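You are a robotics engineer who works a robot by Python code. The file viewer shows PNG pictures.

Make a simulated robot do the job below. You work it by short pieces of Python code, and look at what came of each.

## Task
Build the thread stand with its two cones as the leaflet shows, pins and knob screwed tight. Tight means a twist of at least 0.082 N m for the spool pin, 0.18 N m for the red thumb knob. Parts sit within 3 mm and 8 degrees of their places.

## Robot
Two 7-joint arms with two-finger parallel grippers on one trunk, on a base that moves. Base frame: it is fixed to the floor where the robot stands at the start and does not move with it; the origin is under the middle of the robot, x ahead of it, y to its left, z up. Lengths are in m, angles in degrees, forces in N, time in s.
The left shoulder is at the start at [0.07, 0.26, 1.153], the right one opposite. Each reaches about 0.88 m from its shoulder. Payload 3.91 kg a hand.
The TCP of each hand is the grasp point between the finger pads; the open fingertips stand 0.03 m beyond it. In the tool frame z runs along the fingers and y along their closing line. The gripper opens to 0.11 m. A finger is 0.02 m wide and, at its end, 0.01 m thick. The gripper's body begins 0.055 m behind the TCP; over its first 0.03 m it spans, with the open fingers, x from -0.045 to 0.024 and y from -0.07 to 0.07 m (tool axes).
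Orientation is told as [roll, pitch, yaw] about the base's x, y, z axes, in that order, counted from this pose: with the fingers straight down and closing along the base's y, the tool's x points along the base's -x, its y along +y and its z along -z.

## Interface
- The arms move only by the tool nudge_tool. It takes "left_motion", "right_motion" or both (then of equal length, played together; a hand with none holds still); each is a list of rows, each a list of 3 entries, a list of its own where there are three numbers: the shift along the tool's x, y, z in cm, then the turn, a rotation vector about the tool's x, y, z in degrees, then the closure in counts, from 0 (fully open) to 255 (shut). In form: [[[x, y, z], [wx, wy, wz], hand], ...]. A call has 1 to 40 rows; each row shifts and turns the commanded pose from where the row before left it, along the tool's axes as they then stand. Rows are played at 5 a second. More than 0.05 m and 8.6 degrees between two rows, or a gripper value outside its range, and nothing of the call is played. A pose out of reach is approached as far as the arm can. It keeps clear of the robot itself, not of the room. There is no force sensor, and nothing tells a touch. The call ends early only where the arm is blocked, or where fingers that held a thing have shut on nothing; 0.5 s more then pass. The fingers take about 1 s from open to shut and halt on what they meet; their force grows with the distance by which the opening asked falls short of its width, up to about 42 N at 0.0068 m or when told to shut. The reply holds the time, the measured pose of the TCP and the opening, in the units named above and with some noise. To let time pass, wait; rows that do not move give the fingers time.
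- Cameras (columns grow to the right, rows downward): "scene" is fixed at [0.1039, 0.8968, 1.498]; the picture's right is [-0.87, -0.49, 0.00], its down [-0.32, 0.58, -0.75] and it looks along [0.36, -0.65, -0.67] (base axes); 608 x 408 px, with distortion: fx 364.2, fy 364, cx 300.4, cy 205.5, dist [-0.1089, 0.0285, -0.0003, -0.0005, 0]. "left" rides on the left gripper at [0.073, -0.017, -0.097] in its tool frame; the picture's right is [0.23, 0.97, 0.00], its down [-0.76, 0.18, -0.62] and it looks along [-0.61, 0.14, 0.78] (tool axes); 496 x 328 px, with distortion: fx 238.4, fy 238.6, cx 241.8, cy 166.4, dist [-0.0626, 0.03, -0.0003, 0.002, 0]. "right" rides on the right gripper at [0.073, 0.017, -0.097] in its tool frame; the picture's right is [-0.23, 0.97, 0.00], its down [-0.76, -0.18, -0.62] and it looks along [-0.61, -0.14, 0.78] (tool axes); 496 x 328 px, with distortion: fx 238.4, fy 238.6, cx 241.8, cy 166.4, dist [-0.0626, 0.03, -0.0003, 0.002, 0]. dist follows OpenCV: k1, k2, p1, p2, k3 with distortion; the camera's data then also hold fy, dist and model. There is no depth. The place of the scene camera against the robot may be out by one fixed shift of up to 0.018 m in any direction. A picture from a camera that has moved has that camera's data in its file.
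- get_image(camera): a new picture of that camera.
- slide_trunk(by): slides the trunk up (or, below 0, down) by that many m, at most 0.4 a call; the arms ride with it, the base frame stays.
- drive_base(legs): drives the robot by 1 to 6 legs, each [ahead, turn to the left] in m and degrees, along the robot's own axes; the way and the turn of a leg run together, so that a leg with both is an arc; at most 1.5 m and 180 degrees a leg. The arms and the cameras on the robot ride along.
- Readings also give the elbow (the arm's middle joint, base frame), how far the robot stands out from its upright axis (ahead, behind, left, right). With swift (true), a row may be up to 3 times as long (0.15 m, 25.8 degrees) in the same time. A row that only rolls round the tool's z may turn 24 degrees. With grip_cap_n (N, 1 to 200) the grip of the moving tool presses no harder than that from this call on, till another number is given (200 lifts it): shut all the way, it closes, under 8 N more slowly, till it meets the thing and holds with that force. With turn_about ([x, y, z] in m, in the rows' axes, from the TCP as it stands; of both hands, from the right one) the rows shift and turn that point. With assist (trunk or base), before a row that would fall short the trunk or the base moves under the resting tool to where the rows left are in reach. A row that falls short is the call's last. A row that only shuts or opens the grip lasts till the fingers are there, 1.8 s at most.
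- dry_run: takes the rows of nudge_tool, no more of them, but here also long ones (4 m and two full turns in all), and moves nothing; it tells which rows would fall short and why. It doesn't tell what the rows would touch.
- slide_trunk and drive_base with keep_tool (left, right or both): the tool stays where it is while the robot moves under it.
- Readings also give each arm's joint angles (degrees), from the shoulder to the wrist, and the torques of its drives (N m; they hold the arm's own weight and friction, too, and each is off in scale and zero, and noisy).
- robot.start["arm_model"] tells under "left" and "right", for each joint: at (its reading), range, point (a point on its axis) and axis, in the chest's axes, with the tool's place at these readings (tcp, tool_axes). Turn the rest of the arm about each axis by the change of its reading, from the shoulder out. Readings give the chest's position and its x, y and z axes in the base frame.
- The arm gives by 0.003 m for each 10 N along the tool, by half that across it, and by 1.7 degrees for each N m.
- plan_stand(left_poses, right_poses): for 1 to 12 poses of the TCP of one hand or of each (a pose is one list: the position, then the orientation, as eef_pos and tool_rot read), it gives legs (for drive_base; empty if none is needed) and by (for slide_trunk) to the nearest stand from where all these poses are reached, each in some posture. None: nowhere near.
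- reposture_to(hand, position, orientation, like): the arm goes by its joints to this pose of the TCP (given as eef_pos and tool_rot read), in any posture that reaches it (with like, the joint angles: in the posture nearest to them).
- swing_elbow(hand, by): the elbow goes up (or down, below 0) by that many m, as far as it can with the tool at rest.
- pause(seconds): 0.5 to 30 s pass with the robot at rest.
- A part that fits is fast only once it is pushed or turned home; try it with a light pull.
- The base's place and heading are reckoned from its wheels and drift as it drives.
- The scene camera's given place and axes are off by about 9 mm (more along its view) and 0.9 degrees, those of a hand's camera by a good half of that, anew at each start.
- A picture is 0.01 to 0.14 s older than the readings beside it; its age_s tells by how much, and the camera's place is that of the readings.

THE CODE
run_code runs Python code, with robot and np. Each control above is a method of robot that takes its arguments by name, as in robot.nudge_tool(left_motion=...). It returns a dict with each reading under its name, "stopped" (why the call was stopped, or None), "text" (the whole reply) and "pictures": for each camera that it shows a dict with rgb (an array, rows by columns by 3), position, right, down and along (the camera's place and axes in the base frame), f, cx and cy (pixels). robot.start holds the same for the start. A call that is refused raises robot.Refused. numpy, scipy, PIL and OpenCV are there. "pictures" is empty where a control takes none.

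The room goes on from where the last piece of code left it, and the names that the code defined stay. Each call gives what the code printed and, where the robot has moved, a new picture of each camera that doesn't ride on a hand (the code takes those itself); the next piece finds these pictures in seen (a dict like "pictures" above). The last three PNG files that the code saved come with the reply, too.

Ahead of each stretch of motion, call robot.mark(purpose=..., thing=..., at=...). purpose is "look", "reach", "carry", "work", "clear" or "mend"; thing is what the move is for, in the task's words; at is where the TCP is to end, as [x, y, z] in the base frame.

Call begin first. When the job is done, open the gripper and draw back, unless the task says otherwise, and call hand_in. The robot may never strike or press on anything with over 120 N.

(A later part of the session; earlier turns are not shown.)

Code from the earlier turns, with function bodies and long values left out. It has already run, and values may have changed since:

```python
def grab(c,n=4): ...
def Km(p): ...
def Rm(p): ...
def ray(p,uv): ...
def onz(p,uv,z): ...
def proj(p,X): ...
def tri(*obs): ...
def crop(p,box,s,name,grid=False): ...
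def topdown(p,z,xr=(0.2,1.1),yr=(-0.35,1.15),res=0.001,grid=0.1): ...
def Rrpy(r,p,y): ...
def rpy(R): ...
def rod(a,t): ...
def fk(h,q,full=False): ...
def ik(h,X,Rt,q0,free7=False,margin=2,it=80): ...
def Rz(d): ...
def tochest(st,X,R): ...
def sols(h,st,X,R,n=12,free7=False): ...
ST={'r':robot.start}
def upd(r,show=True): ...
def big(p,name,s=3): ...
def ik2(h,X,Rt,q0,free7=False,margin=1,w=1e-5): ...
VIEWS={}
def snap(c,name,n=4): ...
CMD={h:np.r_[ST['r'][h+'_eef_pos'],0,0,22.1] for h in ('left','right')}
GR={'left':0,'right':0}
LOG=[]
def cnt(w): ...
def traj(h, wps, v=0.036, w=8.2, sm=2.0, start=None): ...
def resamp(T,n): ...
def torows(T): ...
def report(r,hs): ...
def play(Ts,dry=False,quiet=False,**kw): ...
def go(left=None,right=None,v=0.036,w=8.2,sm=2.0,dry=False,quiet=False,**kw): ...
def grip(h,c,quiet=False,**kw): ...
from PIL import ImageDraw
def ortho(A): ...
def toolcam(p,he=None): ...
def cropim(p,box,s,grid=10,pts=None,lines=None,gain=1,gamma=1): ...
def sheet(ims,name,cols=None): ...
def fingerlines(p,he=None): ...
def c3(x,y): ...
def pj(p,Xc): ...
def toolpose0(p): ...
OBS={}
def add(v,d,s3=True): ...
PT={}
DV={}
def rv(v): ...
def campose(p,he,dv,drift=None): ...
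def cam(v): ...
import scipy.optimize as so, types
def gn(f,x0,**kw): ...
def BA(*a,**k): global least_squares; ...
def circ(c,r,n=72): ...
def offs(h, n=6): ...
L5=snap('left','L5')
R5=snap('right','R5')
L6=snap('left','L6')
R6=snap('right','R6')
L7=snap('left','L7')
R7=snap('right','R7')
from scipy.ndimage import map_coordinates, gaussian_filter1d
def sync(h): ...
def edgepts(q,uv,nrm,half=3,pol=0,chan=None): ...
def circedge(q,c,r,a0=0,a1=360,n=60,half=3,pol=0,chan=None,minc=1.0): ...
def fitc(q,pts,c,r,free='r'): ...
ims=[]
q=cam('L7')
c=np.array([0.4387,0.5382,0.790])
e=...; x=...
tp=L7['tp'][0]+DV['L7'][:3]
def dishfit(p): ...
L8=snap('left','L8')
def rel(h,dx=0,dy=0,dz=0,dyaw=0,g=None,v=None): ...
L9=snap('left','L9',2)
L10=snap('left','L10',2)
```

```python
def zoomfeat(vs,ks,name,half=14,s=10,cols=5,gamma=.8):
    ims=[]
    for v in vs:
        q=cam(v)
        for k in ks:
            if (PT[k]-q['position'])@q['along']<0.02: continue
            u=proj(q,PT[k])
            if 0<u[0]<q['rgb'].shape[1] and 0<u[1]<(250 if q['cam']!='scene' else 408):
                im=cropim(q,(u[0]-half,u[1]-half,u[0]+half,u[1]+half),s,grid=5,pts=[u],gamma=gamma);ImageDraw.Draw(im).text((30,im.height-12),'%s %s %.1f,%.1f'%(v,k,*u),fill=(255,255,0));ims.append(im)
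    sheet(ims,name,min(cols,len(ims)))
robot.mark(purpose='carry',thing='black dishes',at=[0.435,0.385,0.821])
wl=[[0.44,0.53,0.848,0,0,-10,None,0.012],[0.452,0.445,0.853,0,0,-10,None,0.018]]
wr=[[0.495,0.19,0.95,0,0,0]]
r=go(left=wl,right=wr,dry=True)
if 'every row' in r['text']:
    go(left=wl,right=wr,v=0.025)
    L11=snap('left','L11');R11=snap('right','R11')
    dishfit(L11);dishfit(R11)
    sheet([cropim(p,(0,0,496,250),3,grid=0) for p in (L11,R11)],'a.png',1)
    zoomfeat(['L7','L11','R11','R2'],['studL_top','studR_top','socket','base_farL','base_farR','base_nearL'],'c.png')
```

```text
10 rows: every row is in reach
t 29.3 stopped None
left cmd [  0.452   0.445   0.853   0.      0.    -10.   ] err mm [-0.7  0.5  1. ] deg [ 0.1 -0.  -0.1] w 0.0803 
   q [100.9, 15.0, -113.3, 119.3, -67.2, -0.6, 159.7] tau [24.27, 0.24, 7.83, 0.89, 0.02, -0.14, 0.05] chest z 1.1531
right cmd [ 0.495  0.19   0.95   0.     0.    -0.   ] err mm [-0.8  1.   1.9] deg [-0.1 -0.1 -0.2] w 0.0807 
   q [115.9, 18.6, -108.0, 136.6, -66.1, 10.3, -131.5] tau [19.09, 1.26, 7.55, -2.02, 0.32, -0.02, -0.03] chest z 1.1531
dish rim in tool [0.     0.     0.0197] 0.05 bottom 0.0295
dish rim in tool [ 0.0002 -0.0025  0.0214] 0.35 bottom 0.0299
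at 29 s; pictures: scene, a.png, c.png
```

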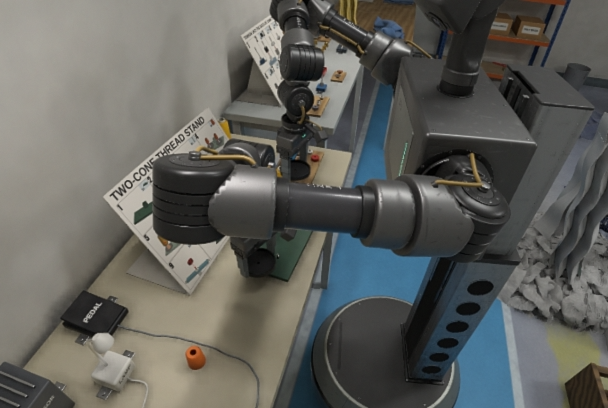

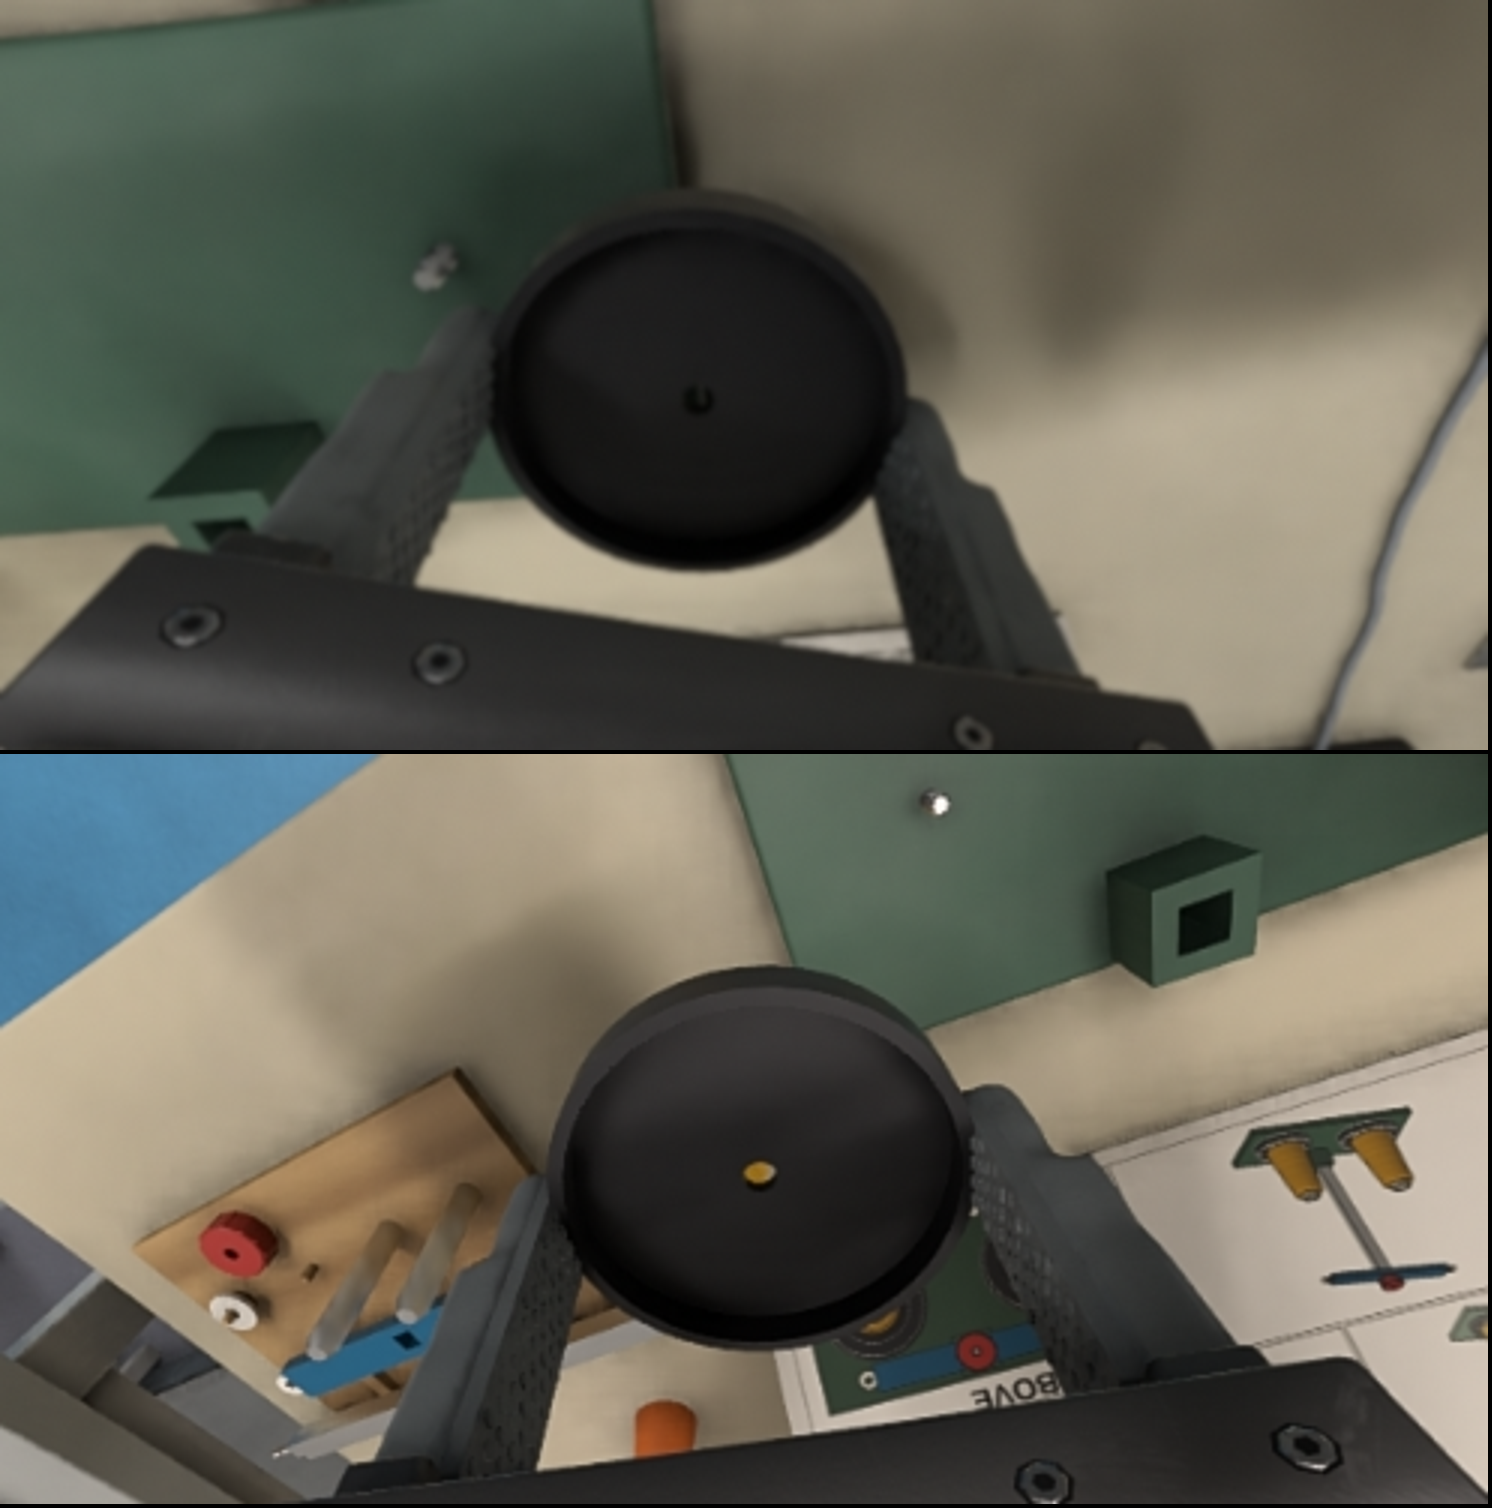

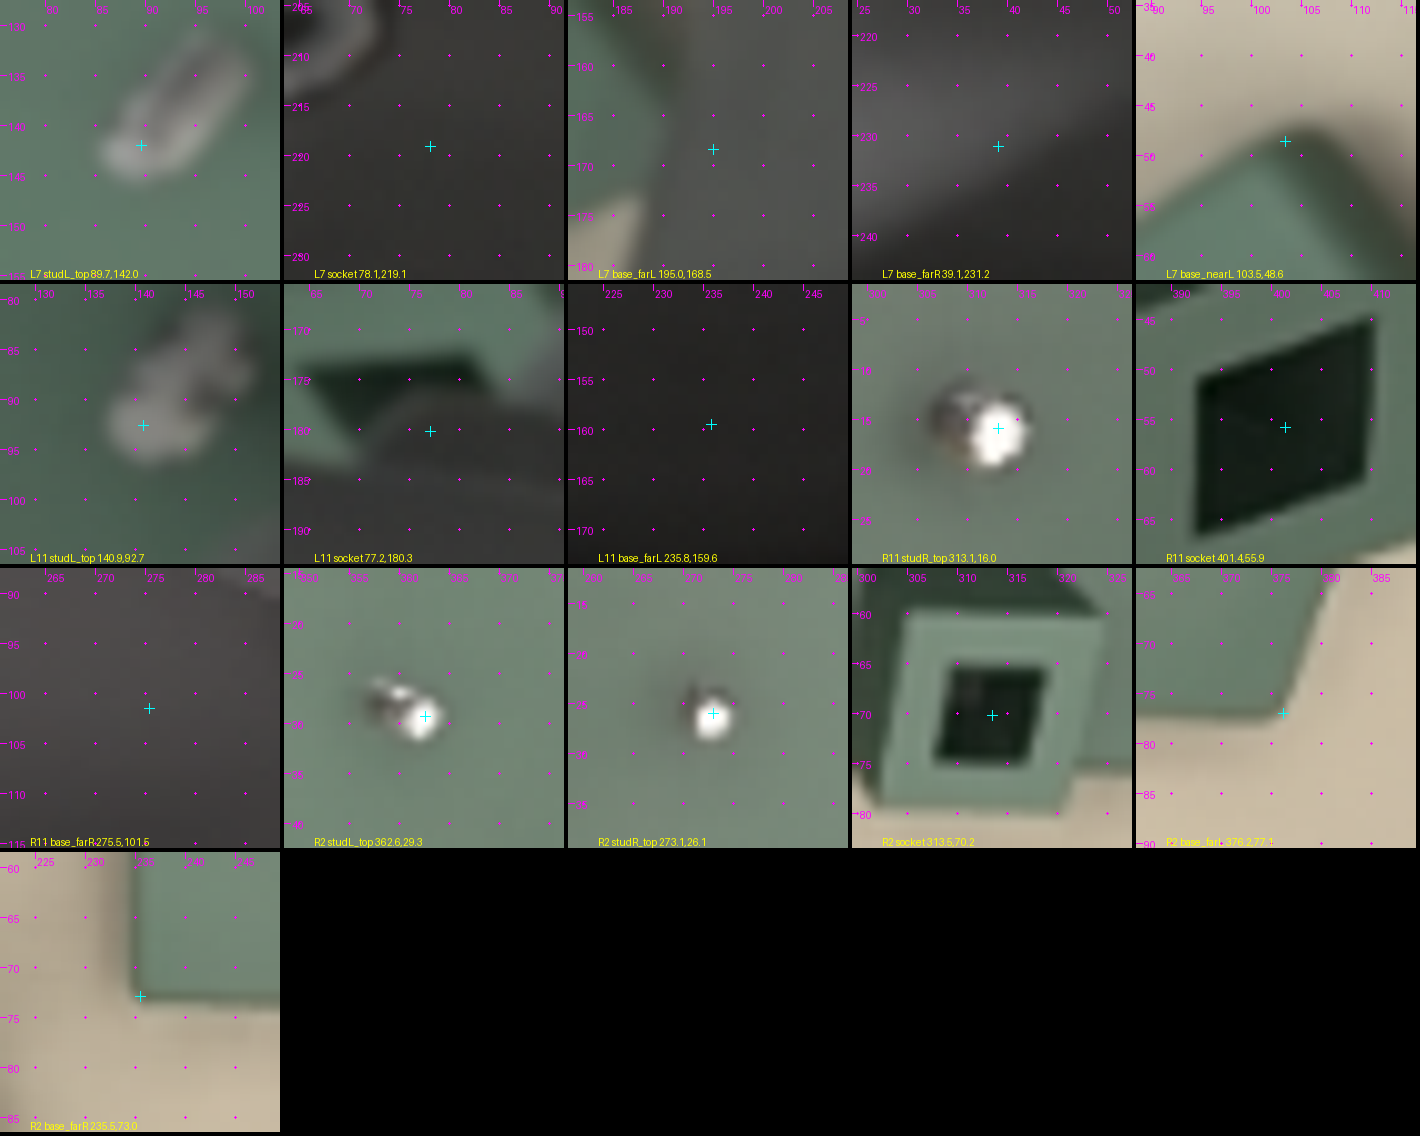

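```python
add('L11',dict(studL_top=(140.8,92.7,.4)),False);add('L7',dict(studL_top=(88.8,142.5,.6)),False)
add('R2',dict(studL_top=(362.6,29.5,.3),studR_top=(273.1,26.6,.3),socket=(313.3,70.2,.3)),False)
add('R11',dict(studR_top=(313.2,16.3,.3),socket=(401.2,55.8,.3)),False)
add('R11',dict(knob=(232,499),washer=(233,557),arm_hole=(406,586),lf_knob=(977,597),lf_eye=(868,626),board_nr=(134,492)))
BA(show=['studL_top','studR_top','socket','base_farL'])
def tpose(v):
    p=VIEWS[v]
    if 'tp' not in p:p['tp']=toolpose0(p)
    d=DV.get(v,np.zeros(6));return p['tp'][0]+d[:3],rv(d[3:])@p['tp'][1]
OFF={'left':tpose('L11')[0]-CMD['left'][:3],'right':tpose('R11')[0]-CMD['right'][:3]};print(OFF)
t=PT['studL_top']-OFF['left']
go(left=[[t[0],t[1],0.850,0,0,-10,None,0.016],[t[0],t[1],0.842,0,0,-10,None,0.004],[t[0],t[1],0.8335,0,0,-10,None,0.002]])
L12=snap('left','L12');dishfit(L12)
sheet([cropim(p,(202,102,262,162),10,gamma=.5) for p in (L11,L12)],'a.png')
```

```text
rms 0.5044430059824755 HE L [ 3.3  5.1 -4.6 -4.2 -1.6 -0.5] R [ 5.5 -6.4  0.2  0.2  3.1 -6. ] sd [0.2 0.2 0.5 1.1 1.7 1.4 0.2 0.2 0.5 1.  1.5 1.1] geo [ 0.0095  0.0301  0.0231 -0.0629  0.0248  0.0452] drift [ 0.0011  0.     -0.0014]
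studR_top [0.4536 0.2566 0.806 ] [0.4 0.4 0.8]
studL_top [0.435  0.3853 0.8061] [0.4 0.4 0.8]
base_farL [0.4991 0.4493 0.789 ] [0.5 0.5 0.9]
socket [0.4987 0.3288 0.8229] [0.4 0.5 1.1]
{'left': array([-0.0009,  0.0004, -0.    ]), 'right': array([-0.0006,  0.0006,  0.0015])}
t 32.1 stopped None
left cmd [  0.436    0.3849   0.8335   0.       0.     -10.    ] err mm [-1.   0.8  0.2] deg [ 0.1 -0.  -0.1] w 0.0803 
   q [98.1, 6.0, -112.9, 120.3, -67.0, -3.8, 169.7] tau [23.62, 0.38, 7.87, 1.0, -0.03, -0.16, 0.04] chest z 1.1517
dish rim in tool [-0.0079  0.0029  0.0282] 0.28 bottom 0.0336
at 32 s; pictures: scene, a.png
```

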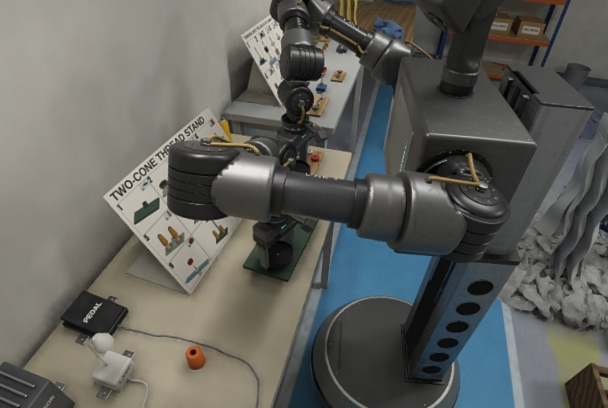

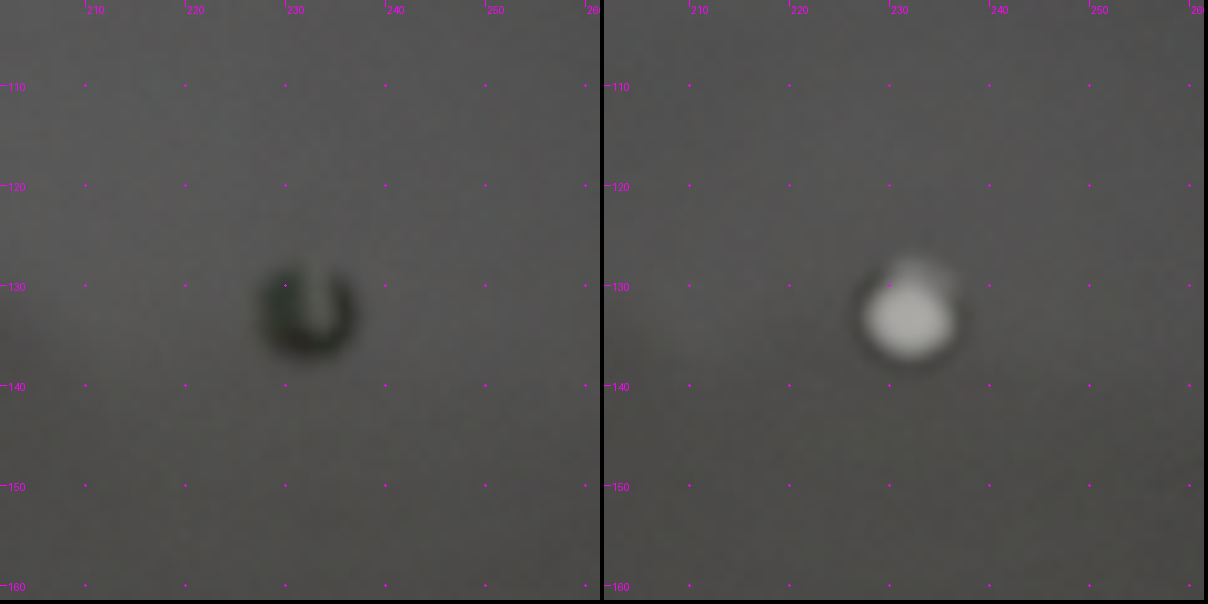

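```python
go(left=[rel('left',dz=0.8205-CMD['left'][2])],v=0.004)
L13=snap('left','L13',2)
robot.mark(purpose='clear',thing='black dish',at=[0.43,0.60,0.92])
grip('left',cnt(0.098),quiet=True)
go(left=[rel('left',dz=0.05)],v=0.025,quiet=True)
L14=snap('left','L14')
robot.mark(purpose='carry',thing='black dish',at=[0.4536,0.2566,0.821])
go(left=[[0.43,0.64,0.93,0,0,-10,cnt(0.06)]],right=[[0.476,0.203,0.93,0,0,0,None,0.015],[0.472,0.207,0.858,0,0,0,None,0.015]])
L15=snap('left','L15');R15=snap('right','R15')
sheet([cropim(p,(100,0,400,230),3,gamma=.7,grid=0) for p in (L13,L14,L15,R15)],'a.png',2)
zoomfeat(['L14','R15'],['studL_top','studR_top','socket'],'c.png')
```

```text
t 33.6 stopped None
left cmd [  0.436    0.3849   0.8205   0.       0.     -10.    ] err mm [-1.  -0.1  3.3] deg [ 0.1 -0.  -0.2] w 0.0803 
   q [96.8, 5.9, -113.5, 119.6, -66.8, -5.0, 168.9] tau [20.68, 0.32, 5.99, 1.34, 0.48, -0.17, -0.1] chest z 1.1525
t 34.5 stopped stopped in row 1 (left hand): the arm was blocked; the commanded pose is now the measured one
left cmd [  0.436    0.3849   0.8205   0.       0.     -10.    ] err mm [-1.4  0.5  3.4] deg [-0.1  0.  -0.2] w 0.0923 
   q [96.8, 6.1, -113.5, 119.6, -66.7, -5.0, 168.7] tau [23.37, -0.22, 7.64, 1.1, -0.23, -0.06, 0.06] chest z 1.1528
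t: 34.5
left_eef_pos: [0.4346, 0.3854, 0.8239]
left_tool_rot: [-0.1, 0.0, -10.2]
left_gripper_width: 0.0923
left_joint angles: [96.8, 6.1, -113.5, 119.6, -66.7, -5.0, 168.7]
left_joint torques: [23.37, -0.22, 7.64, 1.1, -0.23, -0.06, 0.06]
left_elbow: [0.4159, 0.5986, 1.1863]
right_eef_pos: [0.4937, 0.1906, 0.9513]
right_tool_rot: [-0.1, -0.1, -0.2]
right_gripper_width: 0.0807
right_joint angles: [116.0, 18.7, -107.9, 136.6, -66.1, 10.4, -131.4]
right_joint torques: [19.85, 0.66, 7.54, -1.9, 0.23, -0.04, -0.02]
right_elbow: [0.6111, 0.0041, 1.3054]
left joints allow a turn about the tool's z of: [340.0, 0.0]
trunk travel left (down, up): [-0.662, 0.278]
robot x, y, heading: [0.1018, 0.181, 22.2]
stands out: [0.516, 0.284, 0.35, 0.431]
chest position: [0.102, 0.1792, 1.1528]
chest axes: [[0.9263, 0.3769, -0.0003], [-0.3769, 0.9263, -0.0001], [0.0002, 0.0002, 1.0]]
stopped in row 1 (left hand): the arm was blocked; the commanded pose is now the measured one
Traceback (most recent call last):
  File "code27", line 5, in <module>
    grip('left',cnt(0.098),quiet=True)
    ~~~~^^^^^^^^^^^^^^^^^^^^^^^^^^^^^^
  File "code12", line 51, in grip
    return play({h:np.array([np.r_[CMD[h],GR[h]],np.r_[CMD[h],c]])},quiet=quiet,**kw)
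  File "code12", line 44, in play
    report(r,Ts);raise RuntimeError('stopped: '+str(r['stopped']))
                 ^^^^^^^^^^^^^^^^^^^^^^^^^^^^^^^^^^^^^^^^^^^^^^^^^
RuntimeError: stopped: stopped in row 1 (left hand): the arm was blocked; the commanded pose is now the measured one
at 34 s; pictures: scene
```

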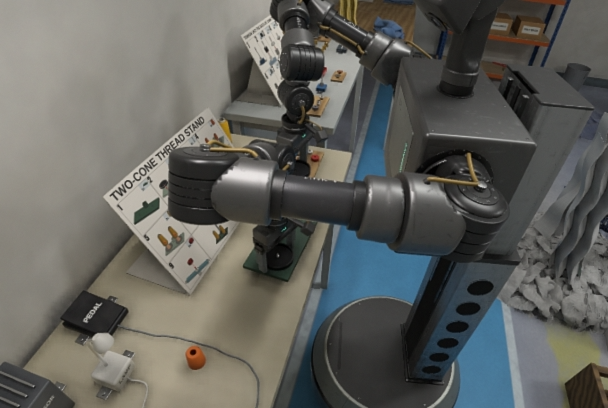

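```python
sync('left');LOG.pop()
L14=snap('left','L14')
sheet([cropim(p,(130,40,340,220),4,gamma=.5,grid=20) for p in (L12,L13,L14)]+[cropim(L14,(0,0,496,328),1,gamma=.5,grid=0)],'a.png',2)
ims=[]
for v in ('L12','L13','L14'):
    q=cam(v);s=PT['studL_top']
    ims.append(cropim(q,(207,112,257,162),10,gamma=.5,lines=[proj(q,circ(s,.003)),proj(q,circ([s[0],s[1],.792],.0033))]))
    print(tpose(v)[0])
sheet(ims,'b.png')
```

```text
[0.4355 0.386  0.8327]
[0.4349 0.3851 0.8236]
[0.4354 0.386  0.8241]
at 34 s; pictures: a.png, b.png
```

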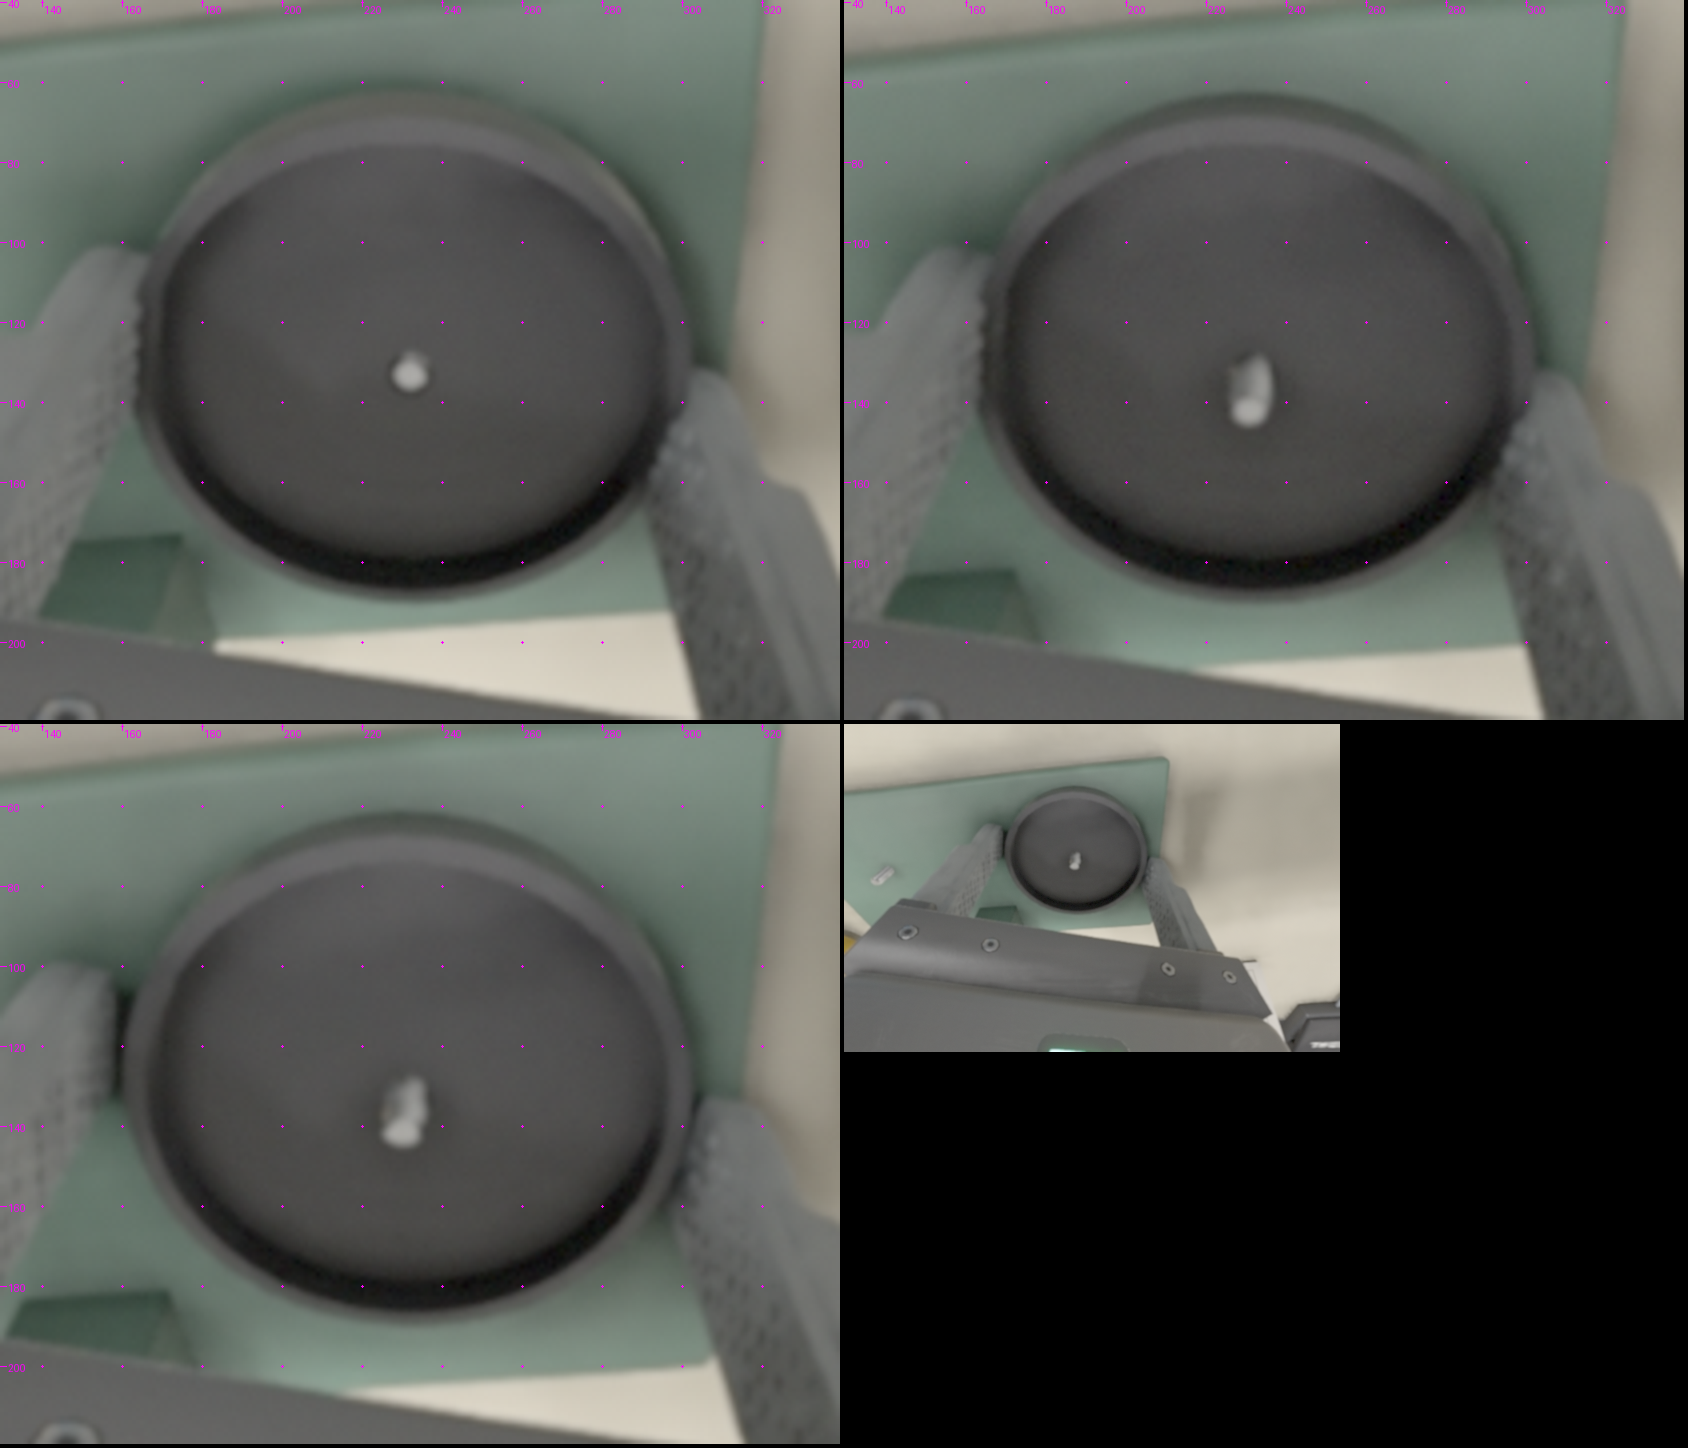

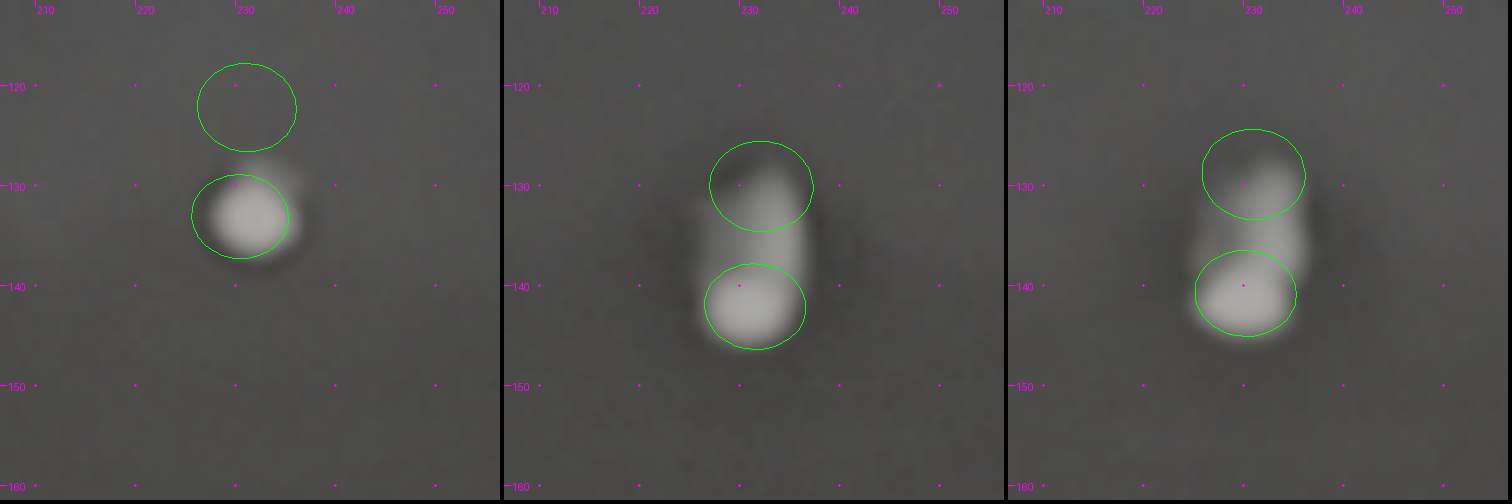

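```python
CMD['left'][:3]=tpose('L14')[0];CMD['left'][3:]=[0,0,-10.15]
robot.mark(purpose='carry',thing='black dish',at=[0.4536,0.2566,0.824])
go(left=[rel('left',dz=0.06,dyaw=-5),[0.435,0.66,0.93,0,0,-30,cnt(0.06)]],right=[[0.476,0.203,0.93,0,0,0,None,0.015],[0.472,0.207,0.858,0,0,0,None,0.015]])
L15=snap('left','L15');R15=snap('right','R15')
sheet([cropim(p,(0,0,496,250),3,gamma=.8,grid=0) for p in (L15,R15)],'a.png',1)
q=cam('R15');s=PT['studR_top'];u=proj(q,s)
cropim(q,(u[0]-25,u[1]-25,u[0]+25,u[1]+25),14,grid=5,gamma=.7,lines=[proj(q,circ(s,.003)),proj(q,circ([s[0],s[1],.792],.003))]).save('b.png');print(u)
```

```text
t 37.3 stopped None
left cmd [  0.435   0.66    0.93    0.      0.    -30.   ] err mm [ 2.1 -0.6  0.4] deg [-0.2  0.4  0.1] w 0.0616 
   q [114.2, 43.0, -119.2, 111.7, -72.3, 12.0, 103.9] tau [22.95, -3.44, 8.15, -1.87, -0.25, -0.11, 0.0] chest z 1.1513
right cmd [0.472 0.207 0.858 0.    0.    0.   ] err mm [-1.3  1.2  0.5] deg [-0.1 -0.1 -0.2] w 0.0807 
   q [102.5, 11.1, -113.3, 133.8, -66.5, -5.0, -128.5] tau [20.79, 1.53, 7.84, 0.27, 0.27, 0.02, 0.04] chest z 1.1513
[323.0733  82.1862]
at 37 s; pictures: scene, a.png, b.png
```

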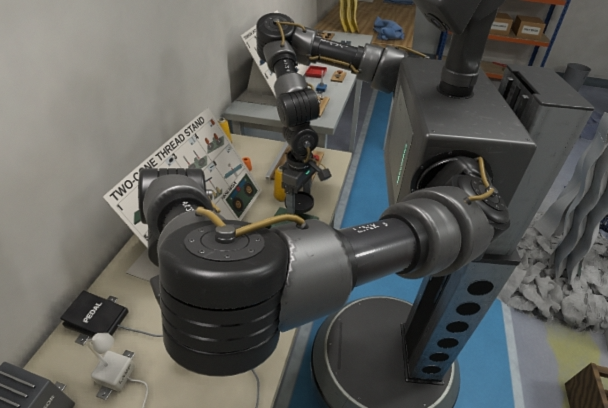

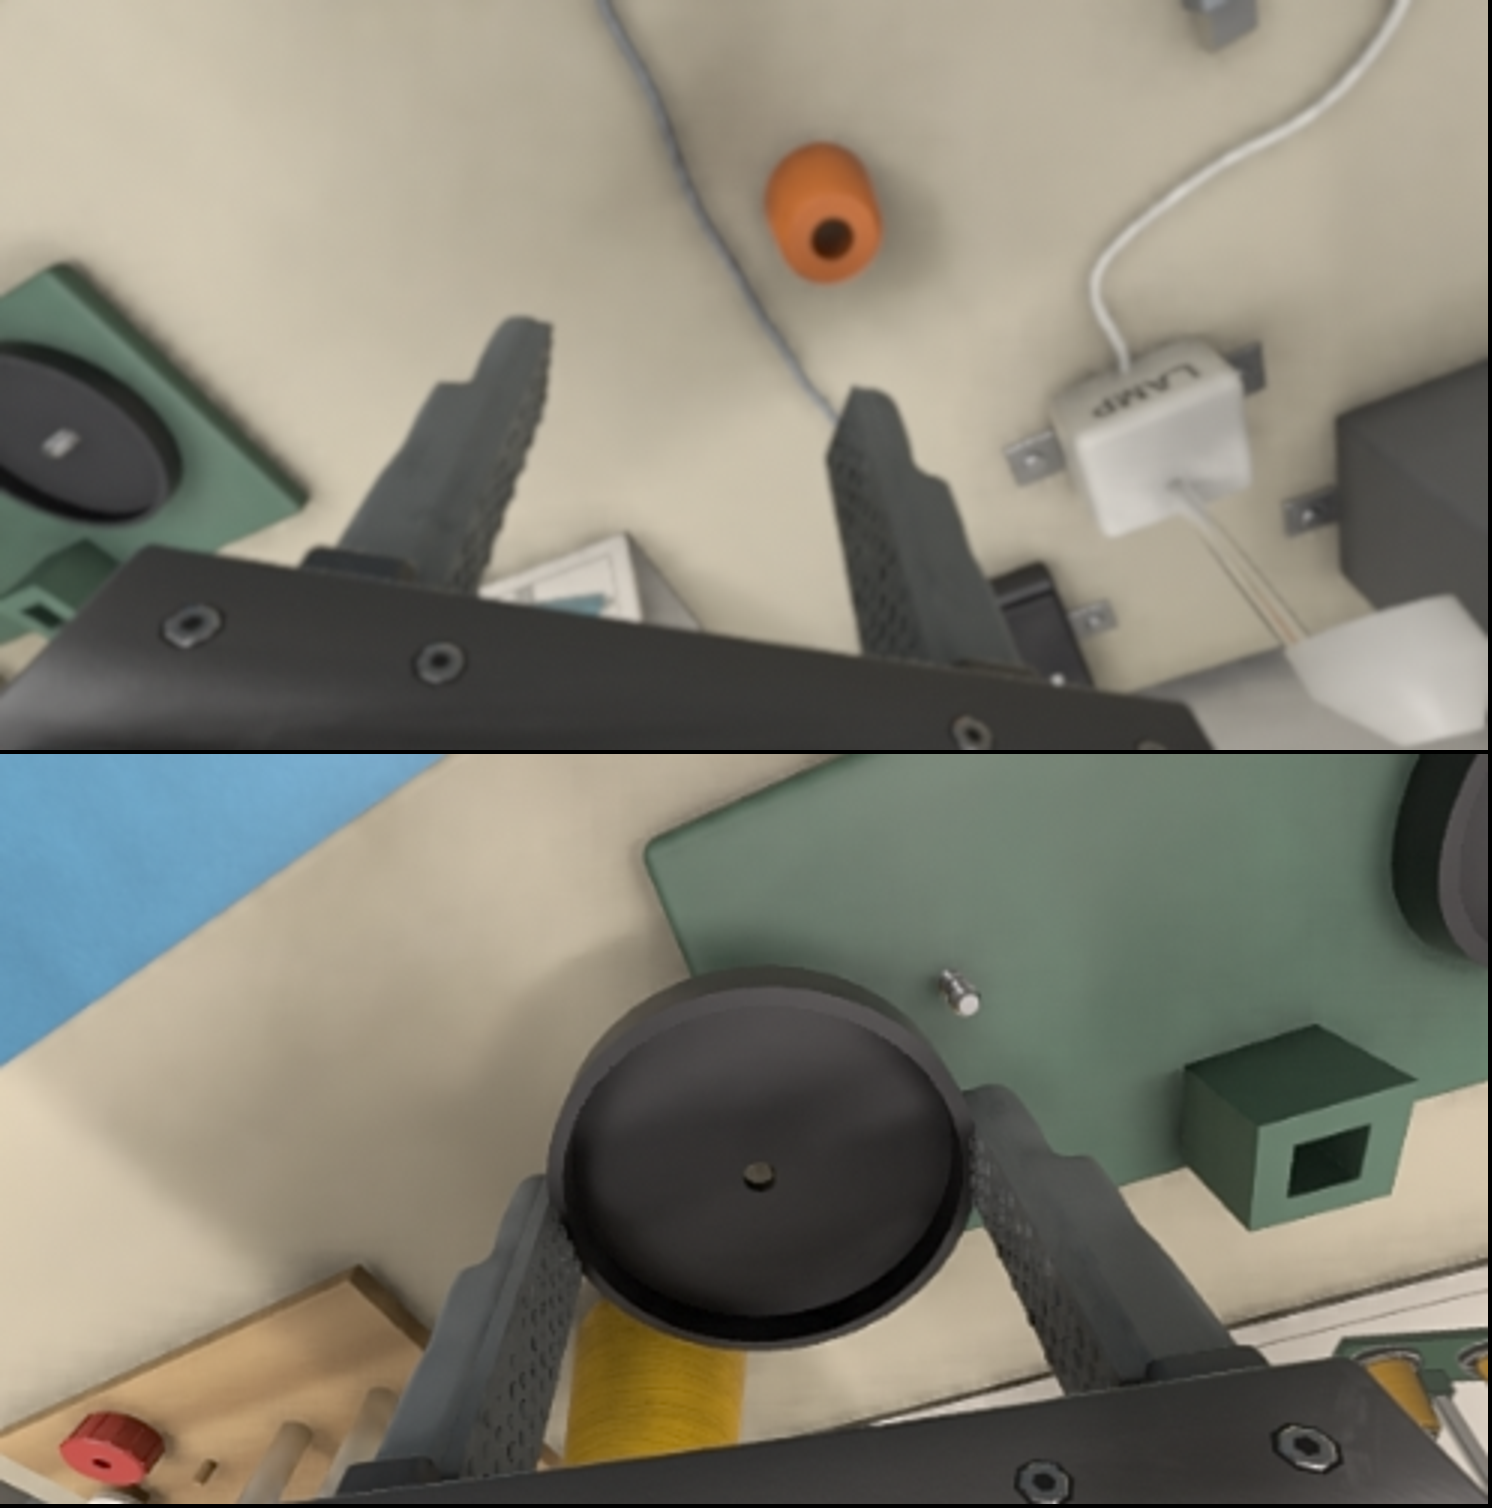

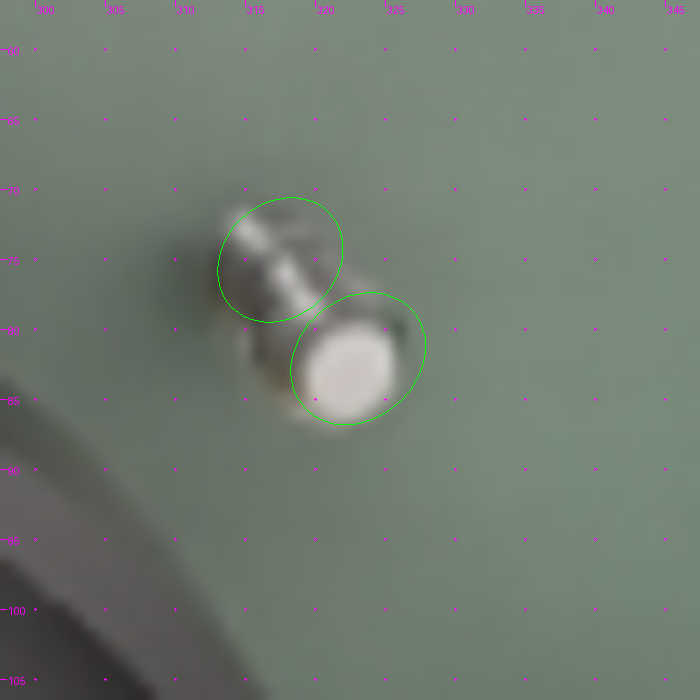

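```python
add('R15',dict(studR_top=(322.5,83.0,.25)),False)
def quadc(q4):
    a,b,c,d=[np.r_[p,1] for p in q4];x=np.cross(np.cross(a,c),np.cross(b,d));return x[:2]/x[2]
add('R15',dict(socket=tuple(quadc([(1294,398),(1372,368),(1360,418),(1287,445)])),knob=(101,710),sockA=(1257,372),sockB=(1417,325),sockC=(1391,439),sockD=(1252,477),sockA0=(1184,312),sockB0=(1316,270)))
add('R11',dict(sockA=(1153,139),sockB=(1260,98),sockC=(1255,199),sockD=(1154,233),sockA0=(1106,119),sockB0=(1203,81)))
add('L15',dict(holderL_top=(831,239),lampscrew=(1033,459),leaf_BL=(626,533)))
add('L12',dict(studL_top=(232,133.3,.4)),False);add('L13',dict(studL_top=(230.8,142.2,.4)),False);add('L14',dict(studL_top=(230,141.7,.4)),False)
for k in list(OBS):
    if k[1].startswith('base_'): OBS[k]=(OBS[k][0],1.2)
BA(show=['studL_top','studR_top','socket','sockA','sockB','sockC','sockD','sockA0','sockB0','holderL_top','pinA_top','pinB_top'])
OFF['right']=tpose('R15')[0]-CMD['right'][:3];print(OFF)
t=PT['studR_top']-OFF['right']-[0.0004,-0.0003,0];oz=OFF['right'][2]
go(right=[[t[0],t[1],0.850-oz,0,0,0,None,0.016],[t[0],t[1],0.842-oz,0,0,0,None,0.004],[t[0],t[1],0.8335-oz,0,0,0,None,0.002]])
R16=snap('right','R16')
sheet([cropim(p,(222,110,282,170),10,gamma=.6) for p in (R15,R16)],'a.png')
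```

```text
rms 0.4686654180079363 HE L [ 3.3  5.2 -4.5 -4.  -1.8 -0. ] R [ 5.5 -6.4  0.2 -0.   3.  -6.1] sd [0.2 0.2 0.5 1.1 1.7 1.4 0.2 0.2 0.5 0.9 1.4 1.1] geo [ 0.0095  0.0301  0.0232 -0.0629  0.0247  0.0451] drift [ 0.0013 -0.0003 -0.0009]
pinA_top [0.5594 0.0517 0.865 ] [0.4 0.5 0.9]
pinB_top [0.5697 0.0078 0.865 ] [0.5 0.5 0.9]
studR_top [0.4537 0.2565 0.8061] [0.4 0.3 0.8]
studL_top [0.4351 0.3853 0.8061] [0.3 0.3 0.7]
socket [0.4987 0.3287 0.8232] [0.4 0.4 0.9]
holderL_top [0.4408 0.6969 0.8185] [0.5 0.5 1. ]
sockA [0.4879 0.3136 0.8203] [1.  1.1 1.8]
sockB [0.4825 0.3417 0.8221] [0.9 1.3 1.7]
sockC [0.5119 0.3464 0.8221] [1.1 1.3 1.7]
sockD [0.5159 0.3169 0.8226] [1.2 1.1 1.7]
sockA0 [0.4879 0.3131 0.7895] [1.1 1.2 2.4]
sockB0 [0.4827 0.3418 0.7909] [1.  1.5 2.3]
{'left': array([-0.0009,  0.0004, -0.    ]), 'right': array([-0.0011,  0.0008,  0.0004])}
t 40.0 stopped None
right cmd [ 0.4544  0.2561  0.8331  0.     -0.      0.    ] err mm [0.5 0.8 1.2] deg [-0.1 -0.1 -0.2] w 0.0807 
   q [99.0, 2.8, -113.8, 125.6, -65.8, -5.9, -128.0] tau [20.24, 0.63, 7.61, 0.13, 0.29, -0.09, -0.06] chest z 1.1523
at 40 s; pictures: scene, a.png
```

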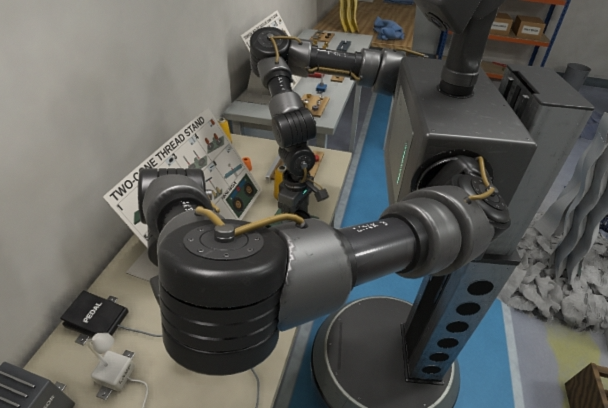

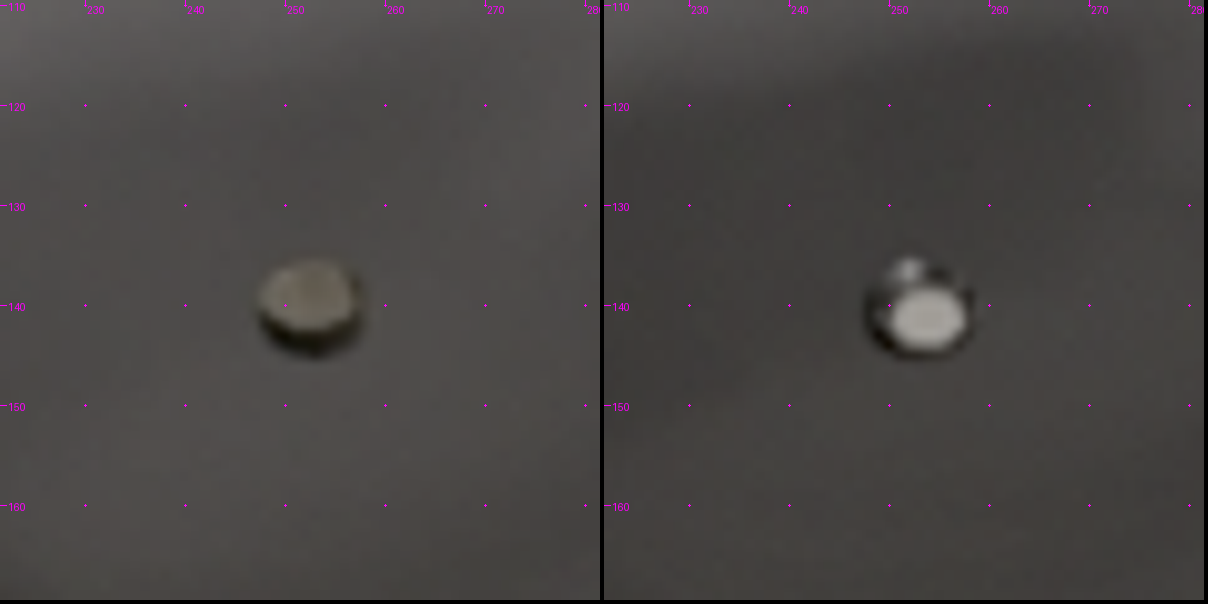

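```python
add('R16',dict(studR_top=(253.9,141.3,.3)),False)
go(right=[rel('right',dy=0.0004,dz=0.8228-CMD['right'][2])],v=0.004)
R17=snap('right','R17',2)
robot.mark(purpose='clear',thing='black dish',at=[0.454,0.25,0.89])
grip('right',cnt(0.096),quiet=True)
R18=snap('right','R18',2)
a=PT['pinA_top']
robot.mark(purpose='reach',thing='spool pin',at=[a[0],a[1],0.86])
go(right=[rel('right',dz=0.05),[0.48,0.15,0.935,0,0,-10,cnt(0.06)],[a[0],a[1],0.935,0,0,-25,cnt(0.032)],[a[0],a[1],0.91,0,0,-25,None,0.015]],grip_cap_n=200)
R19=snap('right','R19')
sheet([cropim(p,(170,60,340,210),4,gamma=.6,grid=20) for p in (R17,R18)],'a.png')
big(R19,'b.png')
zoomfeat(['R19','R7','R3'],['pinA_top','pinB_top','knob','arm_hole','eyeL'],'c.png')
```

```text
t 41.2 stopped None
right cmd [ 0.4544  0.2565  0.8228  0.     -0.      0.    ] err mm [0.4 0.4 0.4] deg [-0.2 -0.1 -0.2] w 0.0807 
   q [97.7, 2.6, -114.6, 124.6, -65.7, -6.9, -128.8] tau [19.64, 1.22, 7.36, -0.15, 0.31, -0.12, -0.03] chest z 1.1523
t 45.0 stopped None
right cmd [  0.5594   0.0517   0.91     0.      -0.     -25.    ] err mm [-1.4  0.5  0.4] deg [ 0.   0.1 -0.4] w 0.0316 
   q [119.3, 42.4, -127.0, 139.4, -63.5, 2.1, -132.0] tau [18.13, -4.02, 7.1, -0.57, 0.28, -0.12, 0.03] chest z 1.1522
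at 45 s; pictures: scene, a.png, b.png, c.png
```

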